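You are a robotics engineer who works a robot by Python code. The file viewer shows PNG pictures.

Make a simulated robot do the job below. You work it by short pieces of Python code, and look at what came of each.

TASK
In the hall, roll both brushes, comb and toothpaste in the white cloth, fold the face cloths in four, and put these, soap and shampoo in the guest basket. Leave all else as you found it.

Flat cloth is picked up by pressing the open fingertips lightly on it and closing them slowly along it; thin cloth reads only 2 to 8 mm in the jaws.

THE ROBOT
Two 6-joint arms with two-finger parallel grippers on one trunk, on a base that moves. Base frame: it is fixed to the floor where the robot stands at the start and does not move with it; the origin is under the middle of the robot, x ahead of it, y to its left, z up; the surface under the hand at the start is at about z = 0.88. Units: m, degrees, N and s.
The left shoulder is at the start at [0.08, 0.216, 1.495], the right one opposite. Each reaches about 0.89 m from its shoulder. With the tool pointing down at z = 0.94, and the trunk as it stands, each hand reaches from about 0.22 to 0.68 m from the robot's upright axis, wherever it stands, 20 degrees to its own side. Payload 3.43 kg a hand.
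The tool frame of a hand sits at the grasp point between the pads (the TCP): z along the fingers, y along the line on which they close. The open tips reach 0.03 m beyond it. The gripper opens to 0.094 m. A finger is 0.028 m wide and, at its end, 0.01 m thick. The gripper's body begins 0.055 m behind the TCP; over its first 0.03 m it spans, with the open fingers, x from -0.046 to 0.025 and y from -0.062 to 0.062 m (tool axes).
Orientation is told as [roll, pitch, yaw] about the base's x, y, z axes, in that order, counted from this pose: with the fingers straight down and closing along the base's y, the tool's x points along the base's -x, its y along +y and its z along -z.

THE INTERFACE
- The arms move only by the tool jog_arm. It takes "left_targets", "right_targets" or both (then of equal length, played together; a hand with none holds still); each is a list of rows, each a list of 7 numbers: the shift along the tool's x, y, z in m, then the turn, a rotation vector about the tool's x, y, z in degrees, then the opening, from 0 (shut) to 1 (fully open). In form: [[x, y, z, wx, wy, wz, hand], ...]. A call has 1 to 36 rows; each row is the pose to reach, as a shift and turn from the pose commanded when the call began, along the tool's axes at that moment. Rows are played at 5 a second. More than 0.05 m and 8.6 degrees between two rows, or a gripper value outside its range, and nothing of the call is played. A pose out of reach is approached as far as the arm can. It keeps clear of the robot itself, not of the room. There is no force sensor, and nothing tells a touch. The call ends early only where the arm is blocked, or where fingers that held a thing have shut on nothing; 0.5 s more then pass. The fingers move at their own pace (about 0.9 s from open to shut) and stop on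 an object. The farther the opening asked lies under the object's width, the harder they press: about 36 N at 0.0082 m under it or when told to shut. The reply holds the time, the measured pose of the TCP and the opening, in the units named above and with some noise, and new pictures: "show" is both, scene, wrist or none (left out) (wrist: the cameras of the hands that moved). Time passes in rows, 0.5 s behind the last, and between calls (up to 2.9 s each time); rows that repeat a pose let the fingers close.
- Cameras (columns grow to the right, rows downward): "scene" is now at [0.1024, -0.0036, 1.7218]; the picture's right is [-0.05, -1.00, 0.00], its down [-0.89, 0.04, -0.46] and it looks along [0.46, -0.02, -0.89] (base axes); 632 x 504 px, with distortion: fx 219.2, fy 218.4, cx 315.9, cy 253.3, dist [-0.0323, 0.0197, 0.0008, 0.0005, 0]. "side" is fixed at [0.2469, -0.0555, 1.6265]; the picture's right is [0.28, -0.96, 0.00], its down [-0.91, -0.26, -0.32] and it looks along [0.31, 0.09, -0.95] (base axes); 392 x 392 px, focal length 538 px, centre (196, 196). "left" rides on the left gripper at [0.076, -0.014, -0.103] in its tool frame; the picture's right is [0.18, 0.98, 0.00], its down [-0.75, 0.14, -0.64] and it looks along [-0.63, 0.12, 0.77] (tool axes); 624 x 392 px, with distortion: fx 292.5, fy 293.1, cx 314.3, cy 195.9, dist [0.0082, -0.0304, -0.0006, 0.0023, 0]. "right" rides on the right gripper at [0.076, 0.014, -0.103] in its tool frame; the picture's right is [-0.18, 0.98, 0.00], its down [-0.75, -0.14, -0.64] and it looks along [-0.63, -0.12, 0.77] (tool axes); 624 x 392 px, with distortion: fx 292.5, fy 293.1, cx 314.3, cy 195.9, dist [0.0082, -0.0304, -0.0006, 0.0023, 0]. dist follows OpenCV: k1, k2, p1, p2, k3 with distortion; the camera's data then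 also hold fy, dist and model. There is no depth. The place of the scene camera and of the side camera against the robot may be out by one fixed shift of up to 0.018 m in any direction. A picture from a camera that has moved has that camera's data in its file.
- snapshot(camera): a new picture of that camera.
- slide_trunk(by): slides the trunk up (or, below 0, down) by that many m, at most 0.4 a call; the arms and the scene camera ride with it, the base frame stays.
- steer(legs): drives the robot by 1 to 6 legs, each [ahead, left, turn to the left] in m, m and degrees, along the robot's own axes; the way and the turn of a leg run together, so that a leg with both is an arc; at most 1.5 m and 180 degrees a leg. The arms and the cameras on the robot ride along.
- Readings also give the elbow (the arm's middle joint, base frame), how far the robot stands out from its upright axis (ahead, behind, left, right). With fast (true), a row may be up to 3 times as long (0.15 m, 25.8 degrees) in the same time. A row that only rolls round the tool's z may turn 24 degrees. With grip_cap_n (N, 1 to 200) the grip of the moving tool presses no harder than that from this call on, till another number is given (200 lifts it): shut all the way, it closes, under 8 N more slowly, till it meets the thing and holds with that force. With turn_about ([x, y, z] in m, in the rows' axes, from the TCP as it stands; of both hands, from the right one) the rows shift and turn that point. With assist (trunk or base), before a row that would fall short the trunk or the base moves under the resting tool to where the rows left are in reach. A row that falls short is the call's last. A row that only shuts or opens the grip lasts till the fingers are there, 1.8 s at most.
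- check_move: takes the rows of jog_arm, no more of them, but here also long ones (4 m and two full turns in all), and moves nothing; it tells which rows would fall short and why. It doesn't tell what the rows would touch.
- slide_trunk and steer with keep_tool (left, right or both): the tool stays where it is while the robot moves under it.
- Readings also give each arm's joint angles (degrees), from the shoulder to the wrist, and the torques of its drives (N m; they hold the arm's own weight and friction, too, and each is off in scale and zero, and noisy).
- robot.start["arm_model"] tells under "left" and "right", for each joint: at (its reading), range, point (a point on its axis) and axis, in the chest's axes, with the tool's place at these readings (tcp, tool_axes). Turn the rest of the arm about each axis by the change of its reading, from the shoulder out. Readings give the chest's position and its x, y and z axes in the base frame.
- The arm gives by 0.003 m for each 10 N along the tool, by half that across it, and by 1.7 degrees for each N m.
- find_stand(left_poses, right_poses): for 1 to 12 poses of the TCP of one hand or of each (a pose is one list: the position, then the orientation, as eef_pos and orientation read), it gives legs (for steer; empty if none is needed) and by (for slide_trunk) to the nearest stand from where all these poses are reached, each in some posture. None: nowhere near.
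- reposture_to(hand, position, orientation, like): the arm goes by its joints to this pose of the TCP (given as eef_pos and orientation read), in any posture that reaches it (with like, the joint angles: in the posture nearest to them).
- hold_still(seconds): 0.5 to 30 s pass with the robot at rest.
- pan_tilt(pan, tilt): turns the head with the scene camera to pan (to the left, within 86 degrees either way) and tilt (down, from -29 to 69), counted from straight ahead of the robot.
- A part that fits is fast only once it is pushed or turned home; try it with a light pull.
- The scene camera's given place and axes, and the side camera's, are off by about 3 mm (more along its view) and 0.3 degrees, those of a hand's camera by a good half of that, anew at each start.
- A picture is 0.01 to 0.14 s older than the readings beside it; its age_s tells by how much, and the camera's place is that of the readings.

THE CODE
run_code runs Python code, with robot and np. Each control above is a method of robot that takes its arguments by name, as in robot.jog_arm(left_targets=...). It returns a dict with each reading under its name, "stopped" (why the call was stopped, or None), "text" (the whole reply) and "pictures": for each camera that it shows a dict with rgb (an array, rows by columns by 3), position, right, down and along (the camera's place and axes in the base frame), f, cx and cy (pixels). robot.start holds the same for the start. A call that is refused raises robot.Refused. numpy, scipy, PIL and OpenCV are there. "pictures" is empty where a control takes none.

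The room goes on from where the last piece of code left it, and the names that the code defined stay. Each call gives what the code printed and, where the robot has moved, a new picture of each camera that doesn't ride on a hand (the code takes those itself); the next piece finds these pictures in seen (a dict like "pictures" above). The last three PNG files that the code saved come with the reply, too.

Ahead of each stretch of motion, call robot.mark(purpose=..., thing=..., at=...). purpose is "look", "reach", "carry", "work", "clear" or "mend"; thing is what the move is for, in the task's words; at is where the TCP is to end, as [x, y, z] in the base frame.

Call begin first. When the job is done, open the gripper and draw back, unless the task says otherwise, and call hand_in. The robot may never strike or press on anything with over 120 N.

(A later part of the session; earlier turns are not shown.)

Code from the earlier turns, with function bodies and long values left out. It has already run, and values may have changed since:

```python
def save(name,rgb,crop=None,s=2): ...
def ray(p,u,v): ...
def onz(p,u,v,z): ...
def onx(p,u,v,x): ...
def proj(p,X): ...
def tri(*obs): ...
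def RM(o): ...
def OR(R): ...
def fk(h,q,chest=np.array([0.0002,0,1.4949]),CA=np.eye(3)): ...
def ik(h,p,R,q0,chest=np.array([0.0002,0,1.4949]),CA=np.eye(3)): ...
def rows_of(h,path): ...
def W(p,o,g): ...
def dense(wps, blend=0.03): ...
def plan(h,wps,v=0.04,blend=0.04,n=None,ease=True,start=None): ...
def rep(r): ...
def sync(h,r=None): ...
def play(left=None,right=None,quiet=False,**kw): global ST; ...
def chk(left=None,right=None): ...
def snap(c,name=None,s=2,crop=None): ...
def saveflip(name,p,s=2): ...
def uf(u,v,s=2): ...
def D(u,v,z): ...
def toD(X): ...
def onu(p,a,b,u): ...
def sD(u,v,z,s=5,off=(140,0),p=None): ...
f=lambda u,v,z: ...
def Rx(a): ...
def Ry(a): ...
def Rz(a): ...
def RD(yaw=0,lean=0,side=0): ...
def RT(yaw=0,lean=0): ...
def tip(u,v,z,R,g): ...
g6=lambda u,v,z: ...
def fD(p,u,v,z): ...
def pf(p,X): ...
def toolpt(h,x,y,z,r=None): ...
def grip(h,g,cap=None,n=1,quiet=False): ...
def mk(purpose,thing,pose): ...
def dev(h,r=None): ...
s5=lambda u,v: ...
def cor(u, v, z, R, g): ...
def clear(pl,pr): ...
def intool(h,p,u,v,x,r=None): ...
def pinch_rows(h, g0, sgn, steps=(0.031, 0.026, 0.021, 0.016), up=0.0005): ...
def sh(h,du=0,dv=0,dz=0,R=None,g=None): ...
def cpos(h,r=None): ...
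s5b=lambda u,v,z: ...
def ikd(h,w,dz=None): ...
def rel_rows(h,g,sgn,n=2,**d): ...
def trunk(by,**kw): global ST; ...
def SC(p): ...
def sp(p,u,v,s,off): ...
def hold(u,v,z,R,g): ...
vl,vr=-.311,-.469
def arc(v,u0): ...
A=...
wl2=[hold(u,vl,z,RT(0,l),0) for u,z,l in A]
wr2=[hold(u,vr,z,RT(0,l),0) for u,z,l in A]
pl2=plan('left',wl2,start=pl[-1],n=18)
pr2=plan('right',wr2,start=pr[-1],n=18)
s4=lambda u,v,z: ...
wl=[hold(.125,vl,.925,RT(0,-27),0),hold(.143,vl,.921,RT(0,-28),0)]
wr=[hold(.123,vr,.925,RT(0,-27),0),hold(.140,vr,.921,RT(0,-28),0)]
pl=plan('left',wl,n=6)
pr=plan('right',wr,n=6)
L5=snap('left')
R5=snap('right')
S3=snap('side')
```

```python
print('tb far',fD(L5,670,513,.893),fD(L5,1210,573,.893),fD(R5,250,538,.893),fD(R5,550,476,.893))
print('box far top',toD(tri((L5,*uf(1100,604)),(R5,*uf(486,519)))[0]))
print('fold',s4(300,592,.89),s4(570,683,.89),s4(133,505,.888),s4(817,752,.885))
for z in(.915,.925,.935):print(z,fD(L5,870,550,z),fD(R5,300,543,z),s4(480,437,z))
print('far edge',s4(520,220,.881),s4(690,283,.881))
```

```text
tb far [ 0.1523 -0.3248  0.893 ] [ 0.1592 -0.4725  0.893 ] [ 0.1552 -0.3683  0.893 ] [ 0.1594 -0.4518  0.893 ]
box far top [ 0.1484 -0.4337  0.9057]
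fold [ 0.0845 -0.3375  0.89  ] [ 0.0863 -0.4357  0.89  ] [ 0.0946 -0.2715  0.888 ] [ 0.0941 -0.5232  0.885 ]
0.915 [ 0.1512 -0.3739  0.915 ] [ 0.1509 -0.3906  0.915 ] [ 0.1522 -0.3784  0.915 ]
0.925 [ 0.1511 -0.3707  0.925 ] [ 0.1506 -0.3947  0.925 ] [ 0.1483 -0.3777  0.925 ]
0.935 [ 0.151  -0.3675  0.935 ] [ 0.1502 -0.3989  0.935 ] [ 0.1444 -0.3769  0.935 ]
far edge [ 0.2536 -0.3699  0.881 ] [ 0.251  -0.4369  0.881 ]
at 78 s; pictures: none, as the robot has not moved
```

```python
mk('clear','white cloth',sh('left',.02,.018,.035))
pl=rel_rows('left',.045,1,4,du=.005,dz=-.002);pr=rel_rows('right',.045,-1,4,du=.005,dz=-.002)
pl+=[pl[-1]];pr+=[pr[-1]]
RF=RT(0,-4);RFr=RT(0,-4)
pl+=plan('left',[tip(.19,-.293,.945,RT(0,-15),.045),tip(.232,-.30,.93,RF,.044)],start=pl[-1],n=6)
pr+=plan('right',[tip(.19,-.485,.945,RT(0,-15),.045),tip(.232,-.48,.93,RF,.044)],start=pr[-1],n=6)
for l in(0,-5,-10,-15):print(l,ikd('left',tip(.235,-.30,.88,RT(0,l),0)),ikd('left',tip(.235,-.30,.88,RT(0,l),0),-.03))
chk(left=pl,right=pr)
```

```text
0 (np.True_, array([-12.8,  32.4,   0. ,  45.5,  -0. , -77.8,  12.7]), array([-0.06, -0.23,  1.22])) (np.True_, array([-12.8,  29.9,   0. ,  57. ,  -0. , -86.9,  12.7]), array([-0.07, -0.23,  1.17]))
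-5 (np.True_, array([-12.3,  38.9,   0. ,  33.4,   1.1, -77.2,  11.9]), array([-0.03, -0.24,  1.25])) (np.True_, array([-12.3,  34.7,   0. ,  48.5,   1.1, -88.1,  12.1]), array([-0.05, -0.23,  1.19]))
-10 (np.False_, array([-11.9,  49.3,   0. ,  12.5,   2.1, -70. ,  11. ]), array([ 0.01, -0.24,  1.3 ])) (np.True_, array([-11.9,  40.9,   0. ,  36.7,   2. , -87.5,  11.5]), array([-0.02, -0.24,  1.22]))
-15 (np.False_, array([-11.6,  49.4,   0. ,  12.5,   3. , -70.7,  10.4]), array([ 0.01, -0.24,  1.3 ])) (np.False_, array([-11.5,  52.7,   0. ,  12.5,   3. , -79. ,  10.5]), array([ 0.02, -0.25,  1.27]))
11 rows; every row is in reach
at 78 s; pictures: scene, side
```

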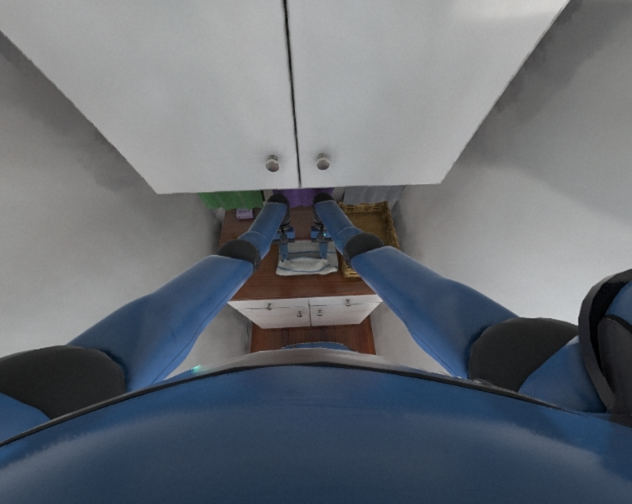

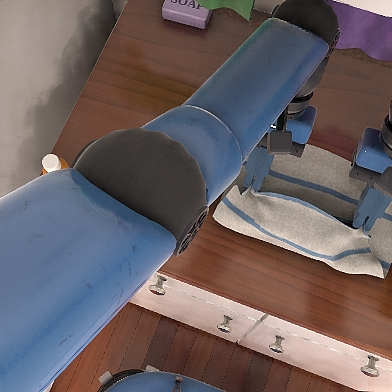

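```python
play(left=pl,right=pr);print(dev('left'),dev('right'))
L5=snap('left');saveflip('l.png',L5);R5=snap('right');saveflip('r.png',R5)
S3=snap('side');save('side.png',S3['rgb'],(180,90,392,340),4)
```

```text
left [0.6015, -0.0626, 0.9602] [-0.2, 3.9, -4.2] w 0.0445 q [-12.4, 32.3, 0.0, 54.7, 1.0, -90.9, 12.4] tq [-0.36, 17.43, 0.46, 9.29, 0.04, -0.02, 0.0]
right [0.5879, -0.242, 0.9603] [-0.1, 3.9, -4.1] w 0.0456 q [-14.3, 33.2, 0.0, 53.3, 0.8, -90.3, 14.2] tq [-0.09, 25.21, -0.34, 4.56, -0.08, -0.13, -0.12]
t 80.7 stopped None chest [0.0023, -0.1178, 1.5044]
(array([-0.447 ,  0.0742,  0.2731]), array([-0.2, -0.1,  0.1])) (array([-0.5575,  0.1595,  0.3731]), array([-0.1, -0.1,  0.2]))
at 81 s; pictures: scene, side, l.png, r.png, side.png
```

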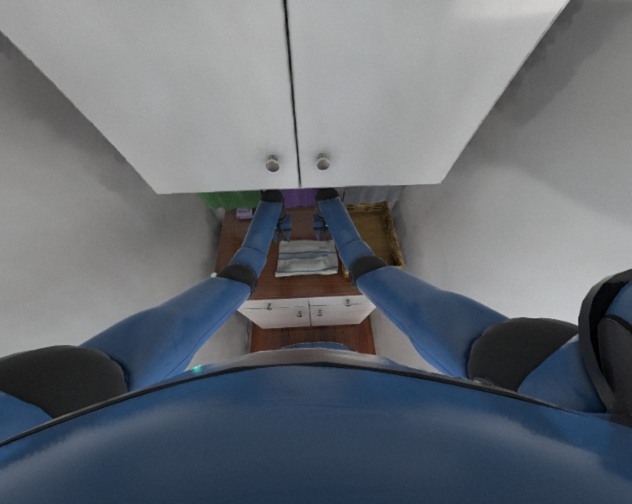

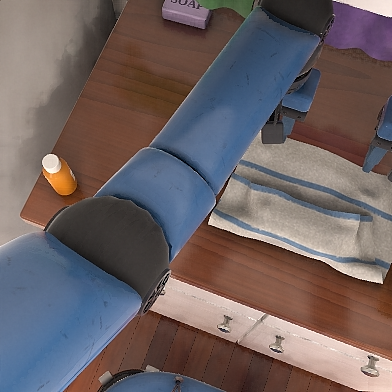

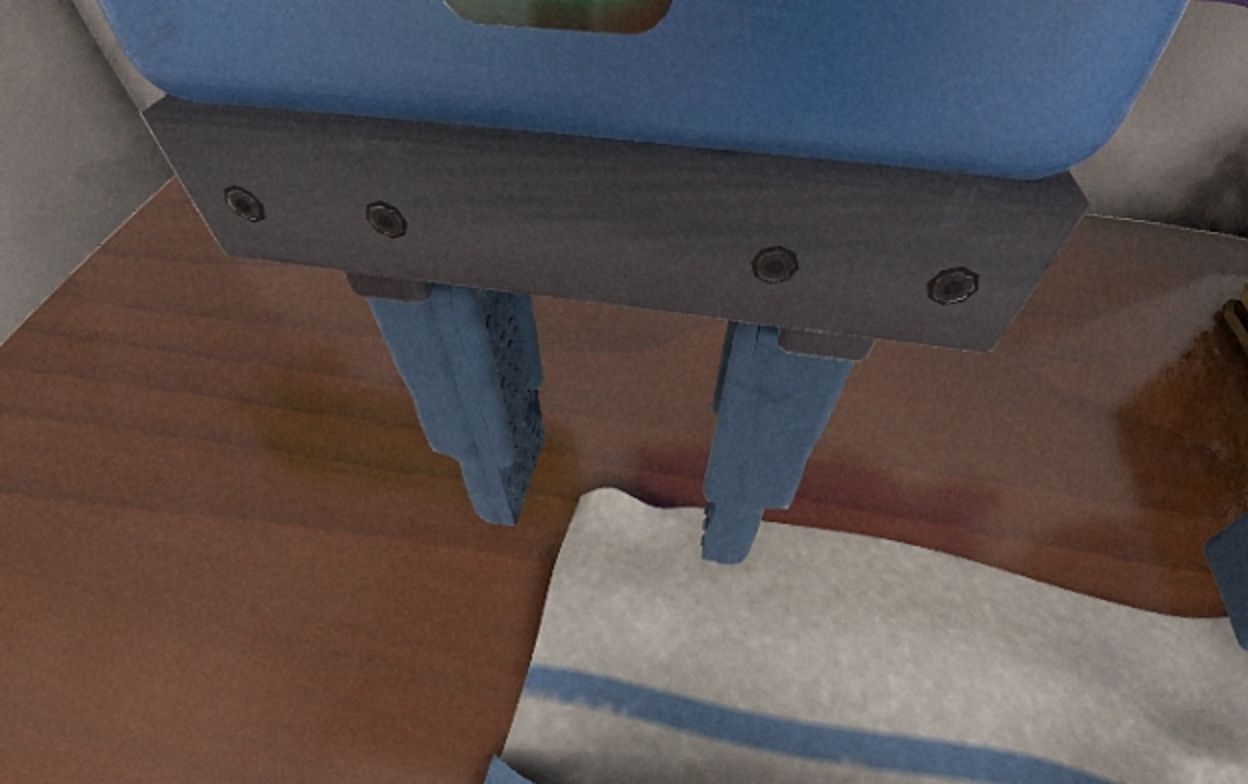

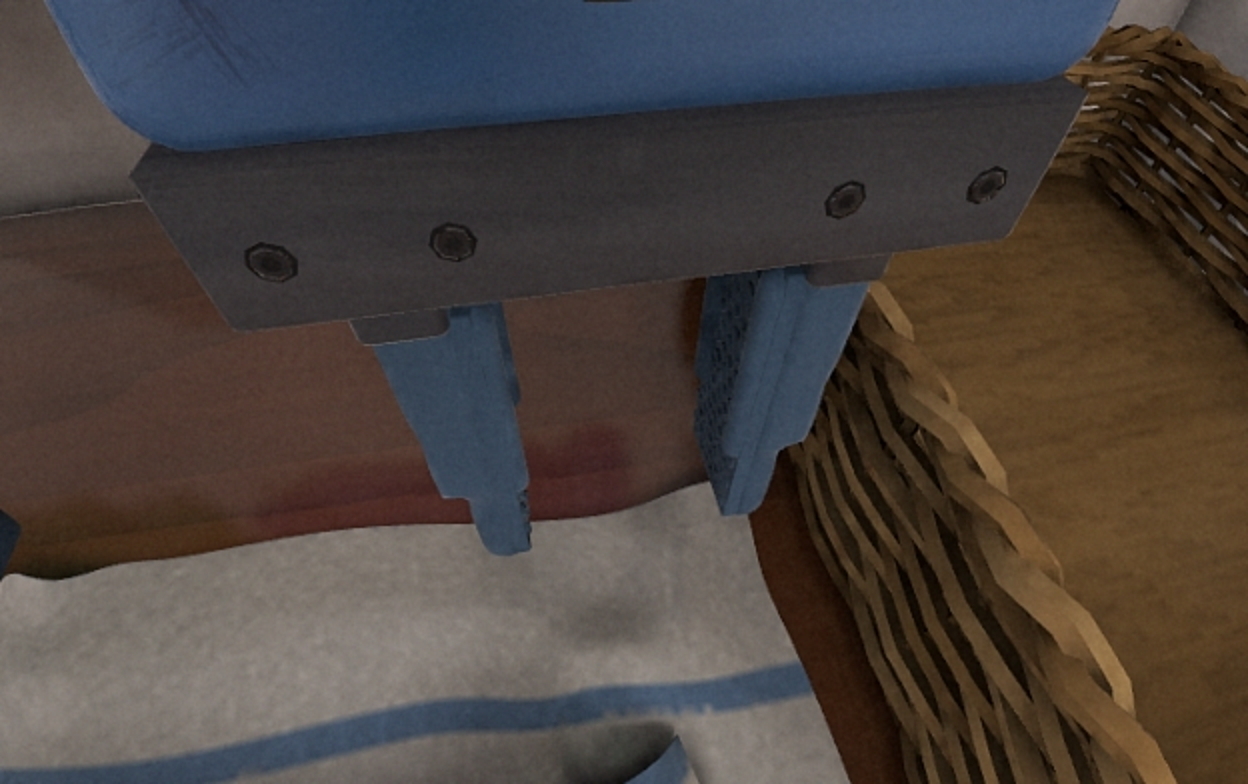

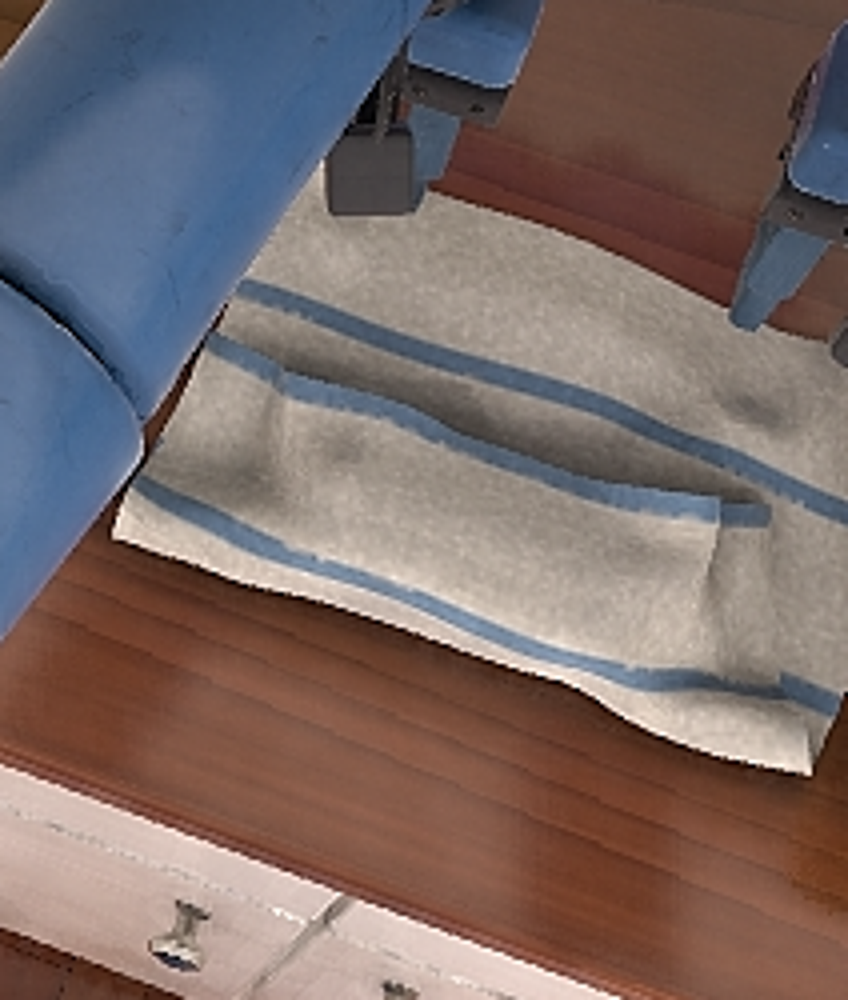

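```python
print('L',[fD(L5,*q,.882) for q in[(580,497),(660,507),(800,526),(1000,568),(530,680)]])
print('R',[fD(R5,*q,.882) for q in[(705,482),(600,516),(440,524),(748,515),(808,682)]])
print('flap',[s4(u,v,z) for u,v,z in[(208,335,.89),(300,378,.905),(500,452,.905),(715,497,.90),(768,507,.895)]],'fold',[s4(u,v,.89) for u,v in[(113,538),(320,597),(570,683),(812,775)]])
def flap2(v,u0):
    A=[(.156+(u0-.16)*np.cos(np.radians(a)),.882+(u0-.16)*np.sin(np.radians(a)),l) for a,l in((20,14),(40,32),(62,50),(88,66))]+[(.120,.946,75),(.100,.926,79),(.088,.919,80)]
    return [hold(u,v,z,RT(0,l),0) for u,z,l in A]
pl=plan('left',flap2(-.32,.236),n=18,blend=.02);pr=plan('right',flap2(-.465,.232),n=18,blend=.02)
chk(left=pl,right=pr)
```

```text
L [array([ 0.2505, -0.2831,  0.882 ]), array([ 0.2518, -0.3108,  0.882 ]), array([ 0.2534, -0.3579,  0.882 ]), array([ 0.2504, -0.4214,  0.882 ]), array([ 0.1918, -0.2817,  0.882 ])]
R [array([ 0.2528, -0.5159,  0.882 ]), array([ 0.2465, -0.4772,  0.882 ]), array([ 0.253, -0.424,  0.882]), array([ 0.2381, -0.5271,  0.882 ]), array([ 0.1852, -0.5284,  0.882 ])]
flap [array([ 0.1649, -0.2753,  0.89  ]), array([ 0.1549, -0.3125,  0.905 ]), array([ 0.1531, -0.3874,  0.905 ]), array([ 0.1654, -0.4636,  0.9   ]), array([ 0.1704, -0.4831,  0.895 ])] fold [array([ 0.0801, -0.2691,  0.89  ]), array([ 0.0852, -0.3447,  0.89  ]), array([ 0.0863, -0.4357,  0.89  ]), array([ 0.0844, -0.5222,  0.89  ])]
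18 rows; every row is in reach
at 81 s; pictures: scene, side
```

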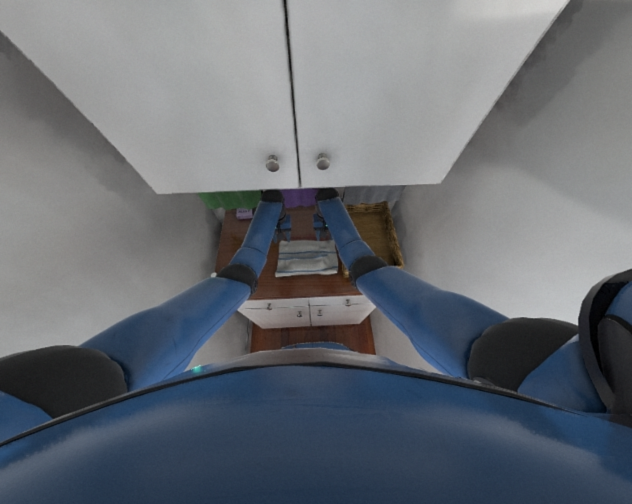

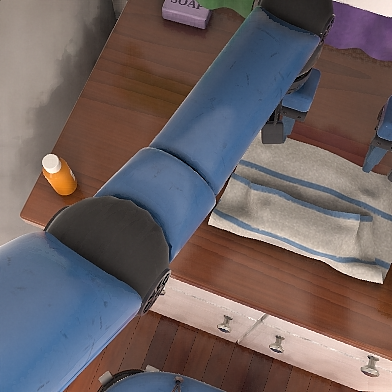

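```python
RV=RT(0,0);zc=.8797
tl=tip(.245,-.310,zc,RV,.04);tr=tip(.243,-.493,zc+.0005,RV,.04)
mk('reach','white cloth',tl)
play(left=plan('left',[tip(.245,-.310,.892,RV,.04),tl],n=6,blend=.015),right=plan('right',[tip(.243,-.493,.892,RV,.04),tr],n=6,blend=.015),quiet=True);print(dev('left'),dev('right'))
if min(dev('left')[0][2],dev('right')[0][2])>0.5:
    mk('work','white cloth',tip(.245,-.327,zc,RV,0))
    st=(.034,.029,.024,.019,.014)
    play(left=pinch_rows('left',.04,-1,st,0),right=pinch_rows('right',.04,1,st,0),grip_cap_n=25);print(dev('left'),dev('right'))
L5=snap('left');saveflip('l.png',L5);R5=snap('right');saveflip('r.png',R5)
```

```text
(array([0.0182, 0.1991, 1.5   ]), array([ 0.1, -0. ,  0.1])) (array([-0.7668,  0.1751,  1.    ]), array([0. , 0. , 0.1]))
left [0.6097, -0.0901, 0.9112] [0.2, -0.2, -4.2] w 0.002 q [-15.4, 36.9, 0.0, 37.6, -0.3, -74.4, 15.5] tq [-0.96, 16.61, 0.66, 7.44, 0.2, 0.14, 0.01]
right [0.5972, -0.2383, 0.9112] [-0.2, -0.1, -4.2] w 0.002 q [-14.9, 36.0, 0.0, 39.3, -0.2, -75.2, 15.0] tq [-0.31, 22.64, -0.4, 3.84, 0.07, -0.14, -0.12]
t 84.5 stopped None chest [0.0017, -0.1177, 1.5044]
(array([-1.1154,  0.2664,  1.5   ]), array([ 0.2, -0.2,  0.1])) (array([-0.4684,  0.5464,  1.    ]), array([-0.2, -0.1,  0.1]))
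at 84 s; pictures: scene, side, l.png, r.png
```

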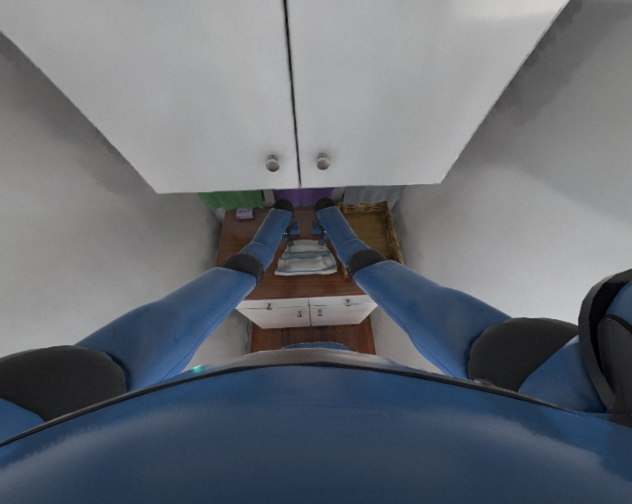

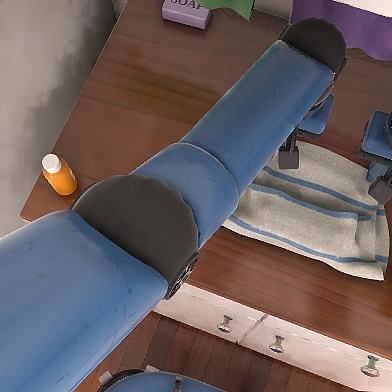

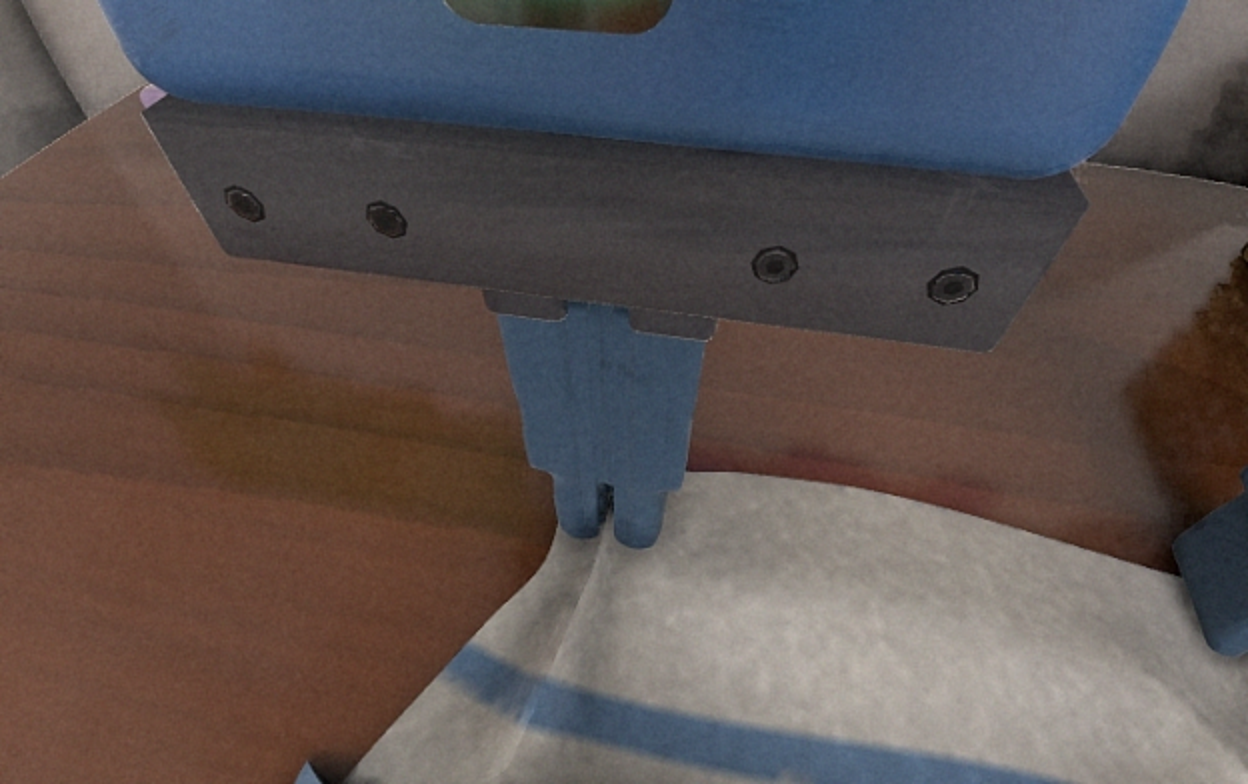

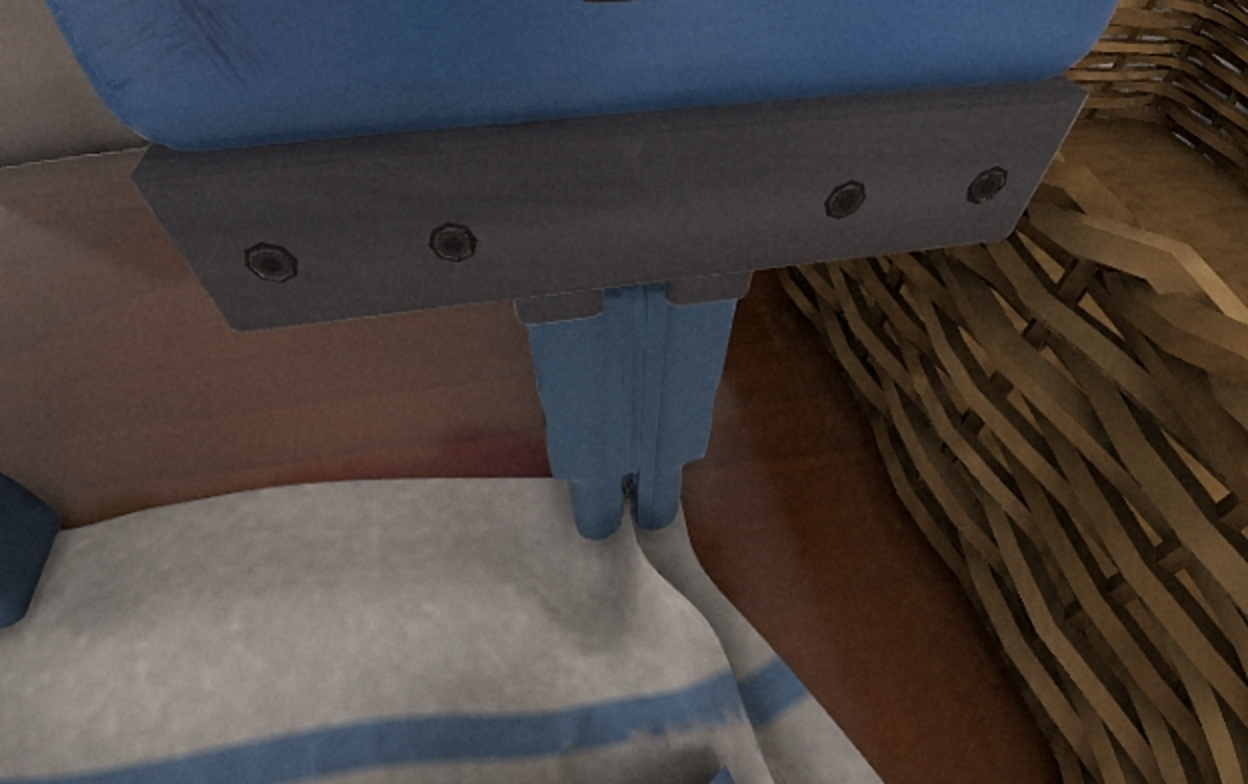

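```python
def flap2(v,u0):
    r=u0-.159
    A=[(.157+r*np.cos(np.radians(a)),.882+r*np.sin(np.radians(a)),l) for a,l in((20,17),(40,34),(62,52),(88,67))]+[(.124,.944,75),(.103,.928,79)]
    return [hold(u,v,z,RT(0,l),0) for u,z,l in A]
wl=flap2(-.326,.231);wr=flap2(-.477,.229)
pl=plan('left',wl,n=16,blend=.02);pr=plan('right',wr,n=16,blend=.02)
chk(left=pl,right=pr)
mk('work','white cloth',wl[-1])
play(left=pl,right=pr);print(dev('left'),dev('right'))
L5=snap('left');saveflip('l.png',L5);R5=snap('right');saveflip('r.png',R5)
S3=snap('side');save('side.png',S3['rgb'],(180,90,392,340),4)
```

```text
16 rows; every row is in reach
left [0.4417, -0.0763, 0.9467] [-0.1, -78.9, -4.1] w 0.002 q [-42.7, -16.5, 0.0, 83.1, -99.5, -42.4, 112.8] tq [-0.06, 3.28, 0.57, 9.5, -0.88, -0.32, 0.03]
right [0.431, -0.2268, 0.947] [1.1, -79.0, -5.2] w 0.002 q [-41.8, -16.9, 0.0, 83.4, -100.2, -41.6, 113.3] tq [0.54, 4.83, -0.41, 5.21, -0.57, -0.38, -0.17]
t 88.2 stopped None chest [0.0028, -0.1178, 1.5044]
(array([-0.8998,  0.4312, -0.7671]), array([-0. ,  0.1,  0.1])) (array([-0.2853,  0.5525, -0.4671]), array([ 0.2, -0. ,  0.2]))
at 88 s; pictures: scene, side, l.png, r.png, side.png
```

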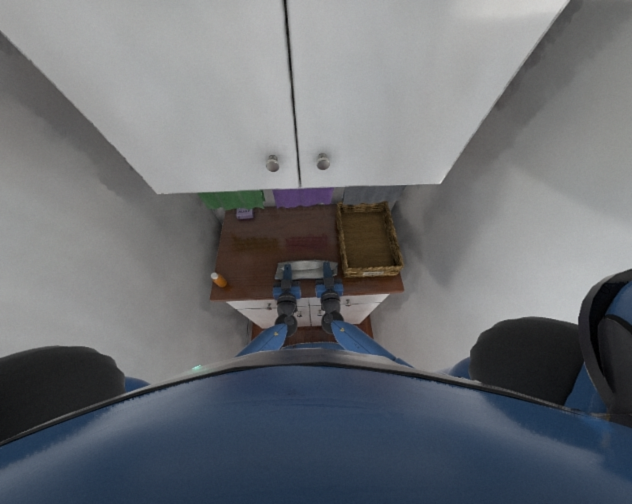

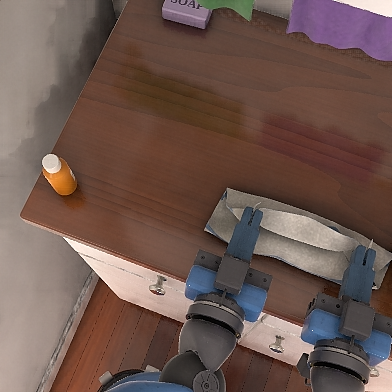

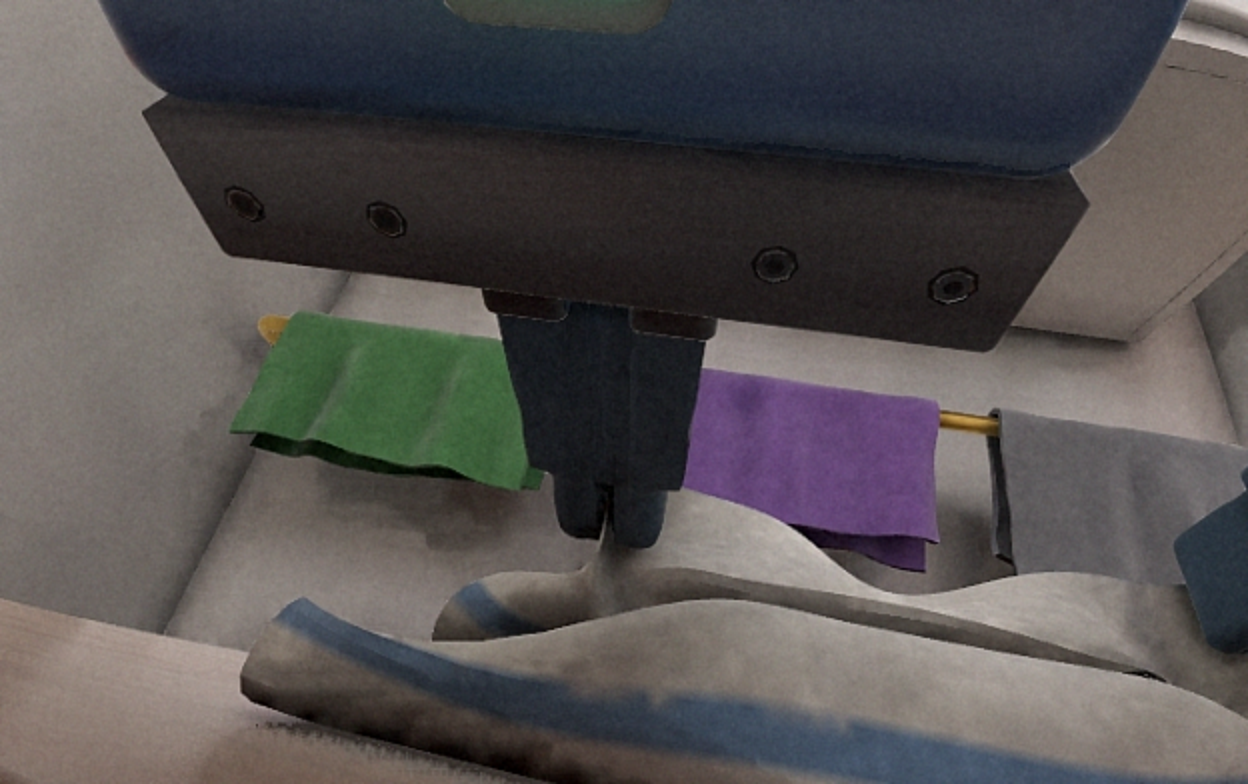

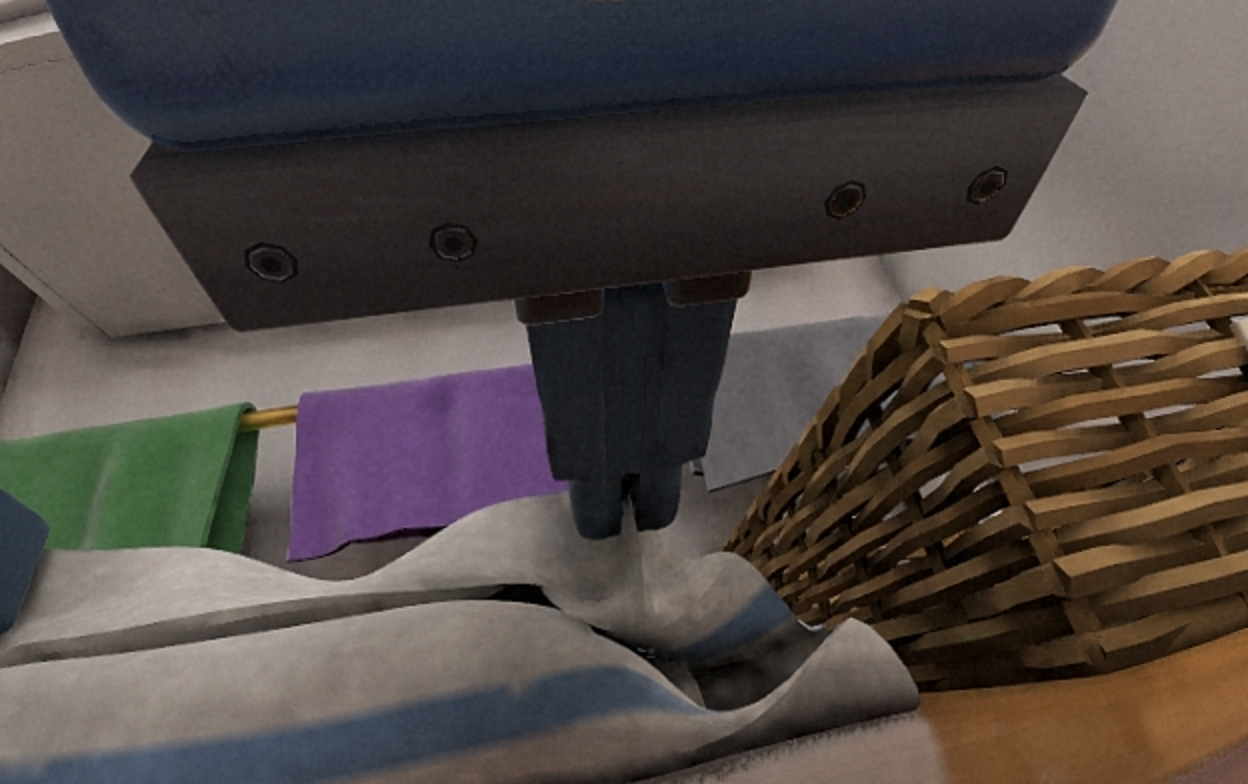

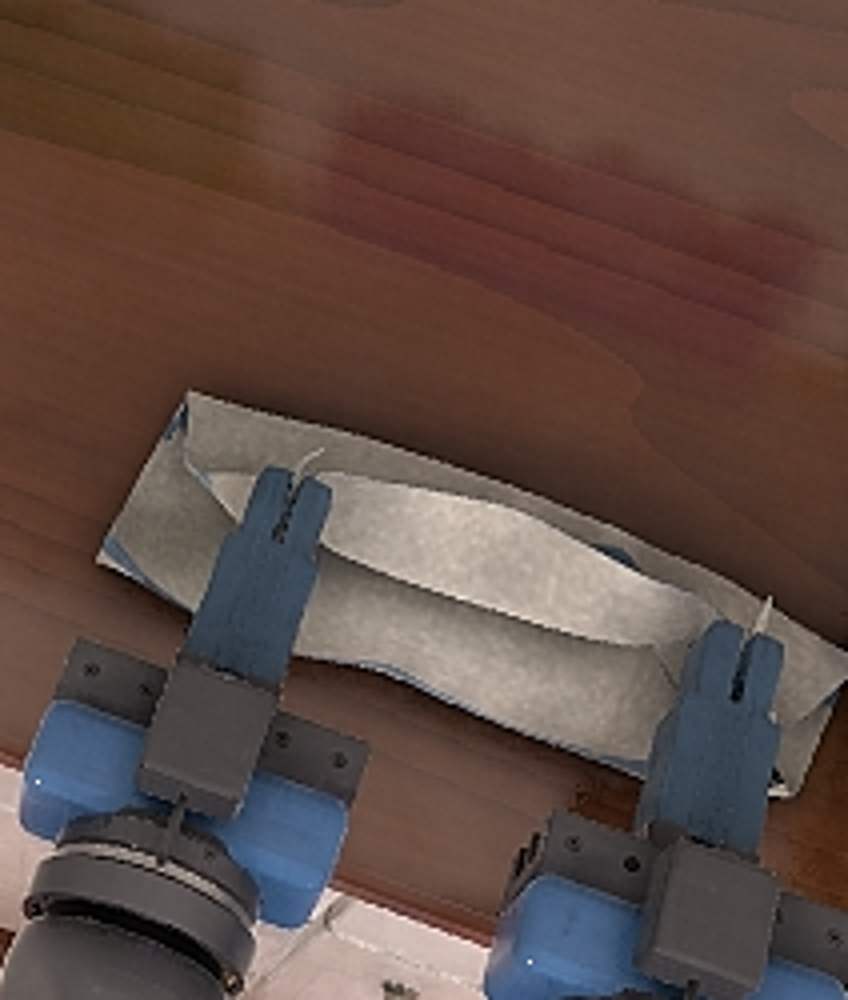

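```python
Lg,Rg=L5,R5
print('near',s4(100,558,.89),s4(380,668,.895),s4(640,775,.895),'far',s4(190,392,.895),s4(500,480,.90),s4(845,655,.895),'curl',s4(480,608,.912),s4(520,508,.915))
wl=[hold(.102,-.321,.938,RT(0,86),0),hold(.094,-.319,.934,RT(0,92),0)];wr=[hold(.102,-.482,.938,RT(0,86),0),hold(.094,-.484,.934,RT(0,92),0)]
pl=plan('left',wl,n=5,blend=.01);pr=plan('right',wr,n=5,blend=.01)
for w,h in((wl[-1],'left'),(wr[-1],'right')):print(toD(w[0]+w[1]@[.076,0,-.103]))
chk(left=pl,right=pr)
```

```text
near [ 0.0716 -0.2673  0.89  ] [ 0.067  -0.3719  0.895 ] [ 0.0626 -0.4661  0.895 ] far [ 0.1398 -0.2768  0.895 ] [ 0.145  -0.3908  0.9   ] [ 0.1276 -0.5215  0.895 ] curl [ 0.0944 -0.3965  0.912 ] [ 0.1322 -0.3988  0.915 ]
[-0.0368 -0.319   0.8674]
[-0.0368 -0.484   0.8674]
5 rows; every row is in reach
at 88 s; pictures: scene, side
```

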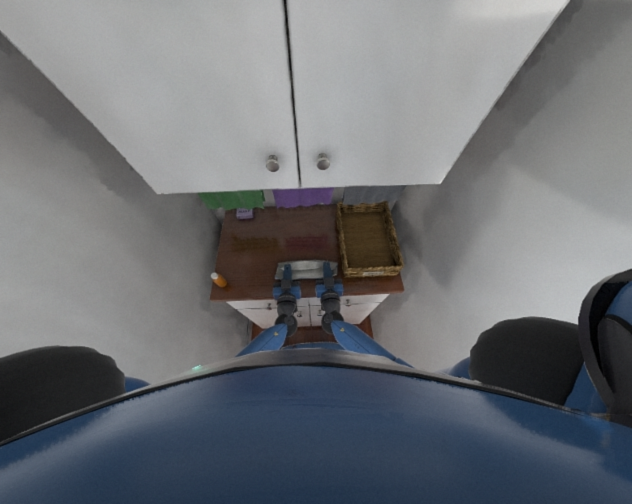

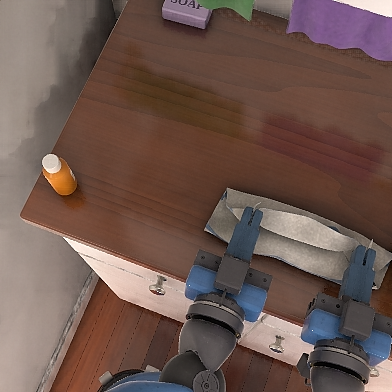

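```python
mk('work','white cloth',wl[-1])
play(left=pl,right=pr);print(dev('left'),dev('right'))
L5=snap('left');saveflip('l.png',L5);R5=snap('right');saveflip('r.png',R5)
S3=snap('side');save('side.png',S3['rgb'],(180,150,392,340),5)
```

```text
left [0.4296, -0.0692, 0.9472] [178.8, -88.0, 176.6] w 0.002 q [-44.3, -14.3, 0.0, 71.2, -121.4, -54.2, 134.2] tq [0.48, 1.75, 0.59, 8.33, -0.49, -1.12, -0.03]
right [0.417, -0.2326, 0.9471] [173.3, -87.8, -177.3] w 0.002 q [-43.6, -14.6, 0.0, 71.4, -121.9, -54.1, 135.0] tq [1.09, 4.02, -0.26, 3.96, -0.44, -0.99, -0.15]
t 89.8 stopped None chest [0.0022, -0.1177, 1.5044]
(array([-0.8052, -0.3961,  0.2555]), array([ 0. , -0. , -0.3])) (array([-1.1182,  0.7192,  0.1555]), array([ 0.2, -0.2,  0.3]))
at 90 s; pictures: scene, side, l.png, r.png, side.png
```

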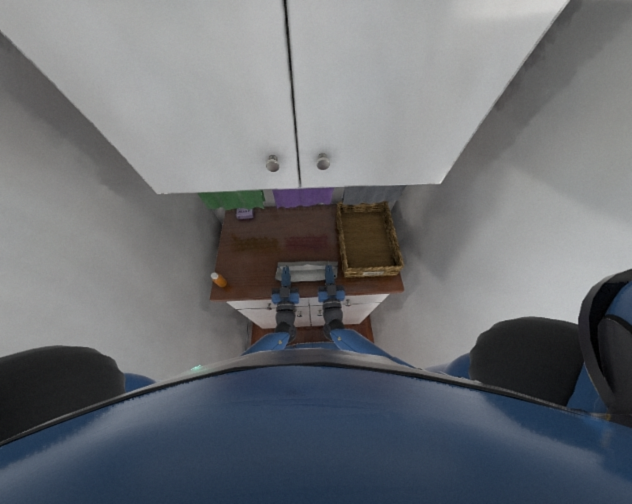

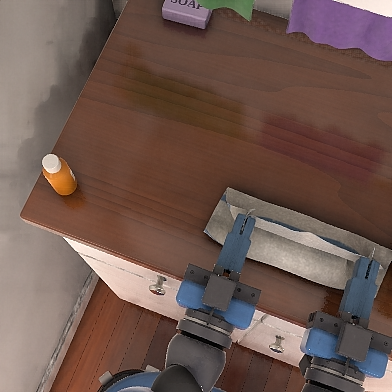

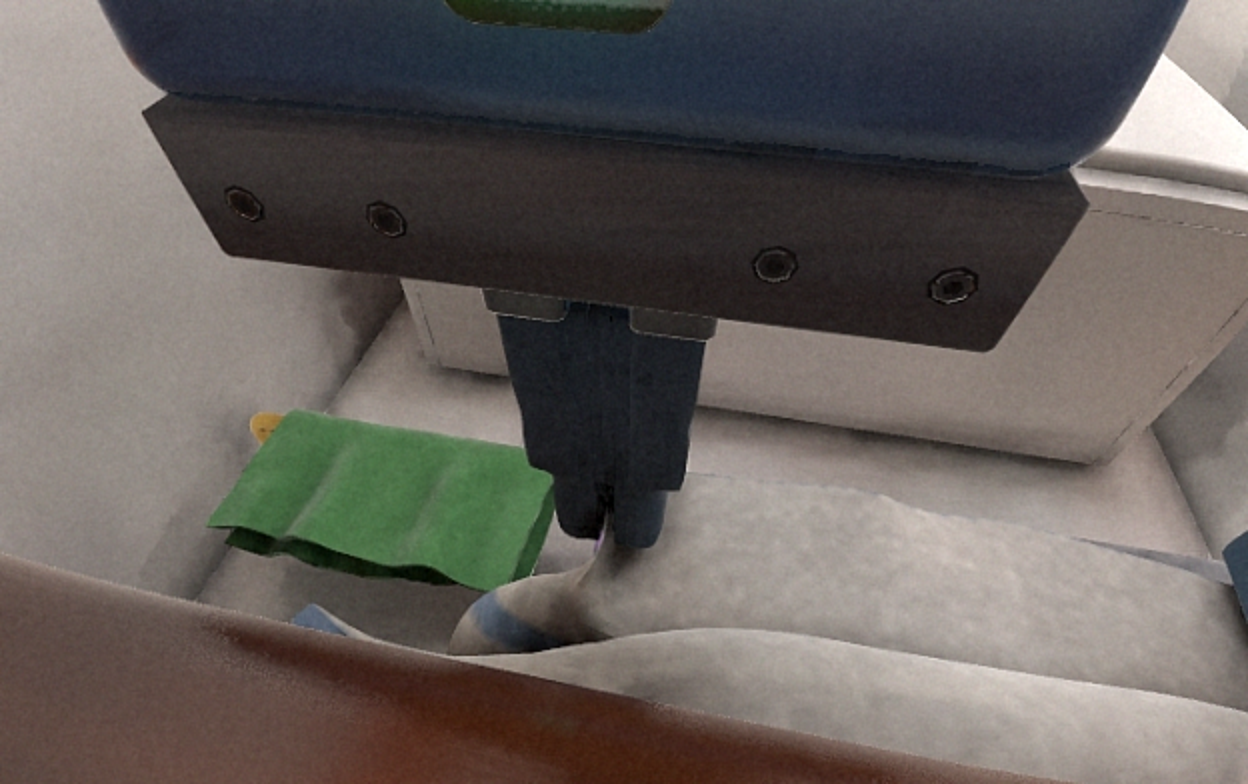

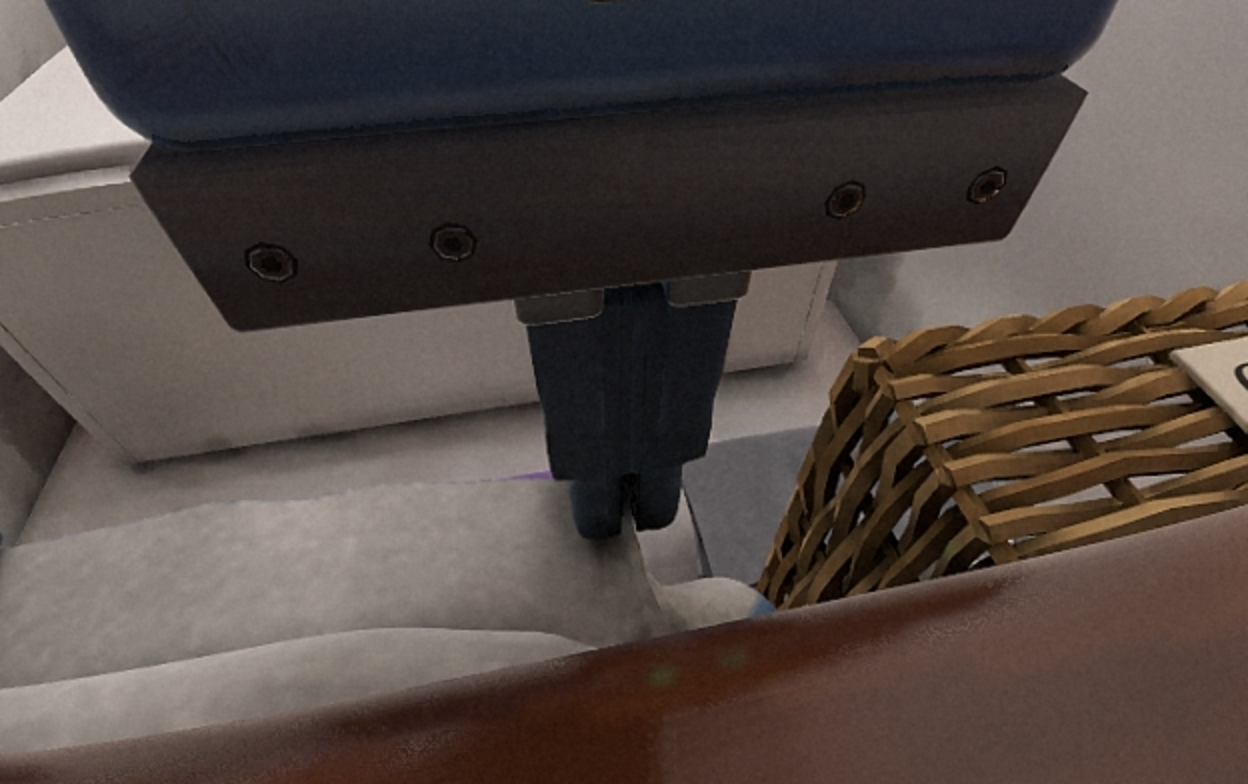

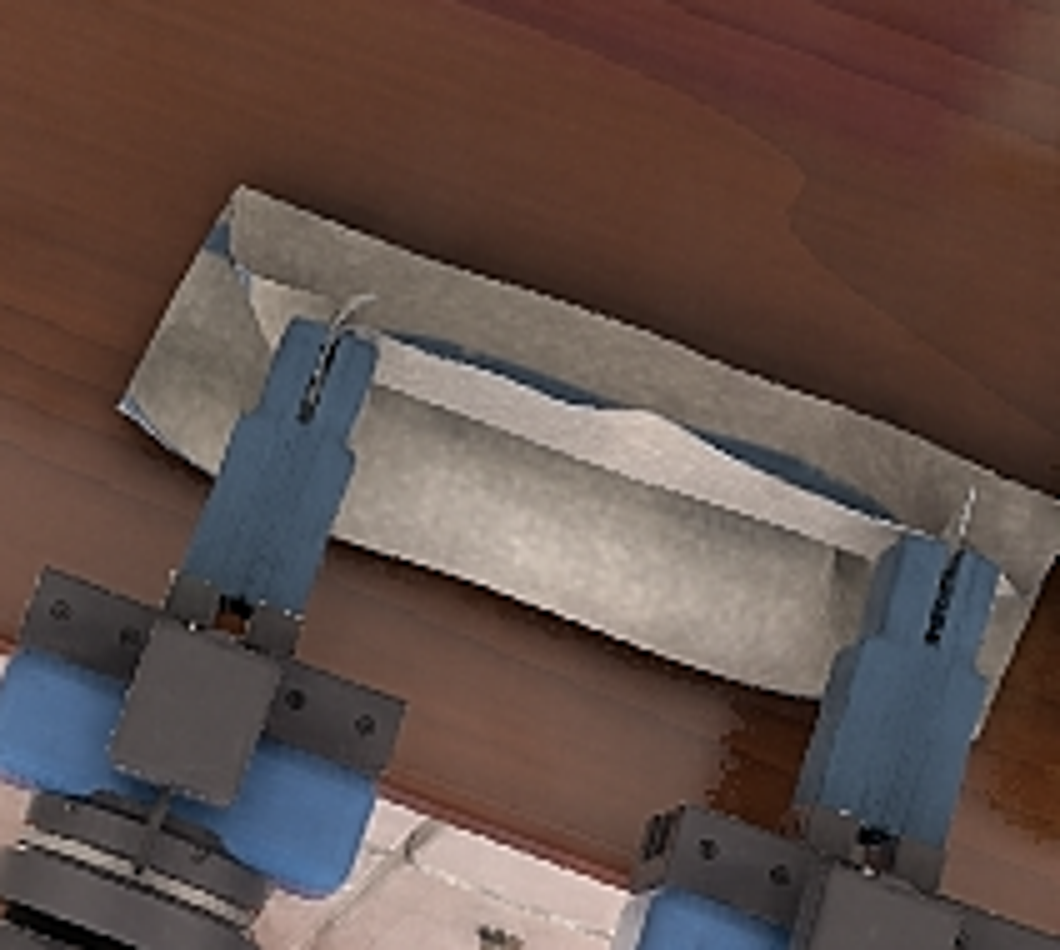

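```python
Rq=RT(0,92)
pl=plan('left',[hold(.088,-.317,.933,Rq,0)],n=1)
pr=plan('right',[hold(.088,-.485,.933,Rq,0)],n=1)
pl+=plan('left',[hold(.078,-.308,.931,Rq,.035),hold(.062,-.304,.931,RT(0,88),.04),hold(.04,-.304,.945,RT(0,72),.04)],start=pl[-1],n=8,blend=.01)
pr+=plan('right',[hold(.078,-.494,.931,Rq,.035),hold(.062,-.498,.931,RT(0,88),.04),hold(.04,-.498,.945,RT(0,72),.04)],start=pr[-1],n=8,blend=.01)
chk(left=pl,right=pr)
mk('clear','white cloth',pl[-1])
play(left=pl,right=pr);print(dev('left'),dev('right'))
L5=snap('left');saveflip('l.png',L5);R5=snap('right');saveflip('r.png',R5)
S3=snap('side');save('side.png',S3['rgb'],(180,150,392,340),5)
```

```text
9 rows; every row is in reach
left [0.3836, -0.05, 0.9679] [0.2, -71.8, -4.4] w 0.0398 q [-50.1, -27.3, 0.0, 99.3, -81.5, -47.5, 97.9] tq [-0.08, -0.79, 0.52, 9.48, -1.02, -0.02, 0.04]
right [0.3687, -0.2434, 0.9681] [0.4, -71.8, -4.5] w 0.0402 q [-49.5, -27.8, 0.0, 99.6, -81.7, -46.8, 98.2] tq [0.36, -0.62, -0.34, 5.0, -0.65, -0.16, -0.15]
t 92.0 stopped None chest [0.0023, -0.1177, 1.5044]
(array([-0.3802,  0.3009,  0.3147]), array([0.1, 0.2, 0.1])) (array([-0.7374,  0.3281,  0.5147]), array([0.1, 0.2, 0.2]))
at 92 s; pictures: scene, side, l.png, r.png, side.png
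```

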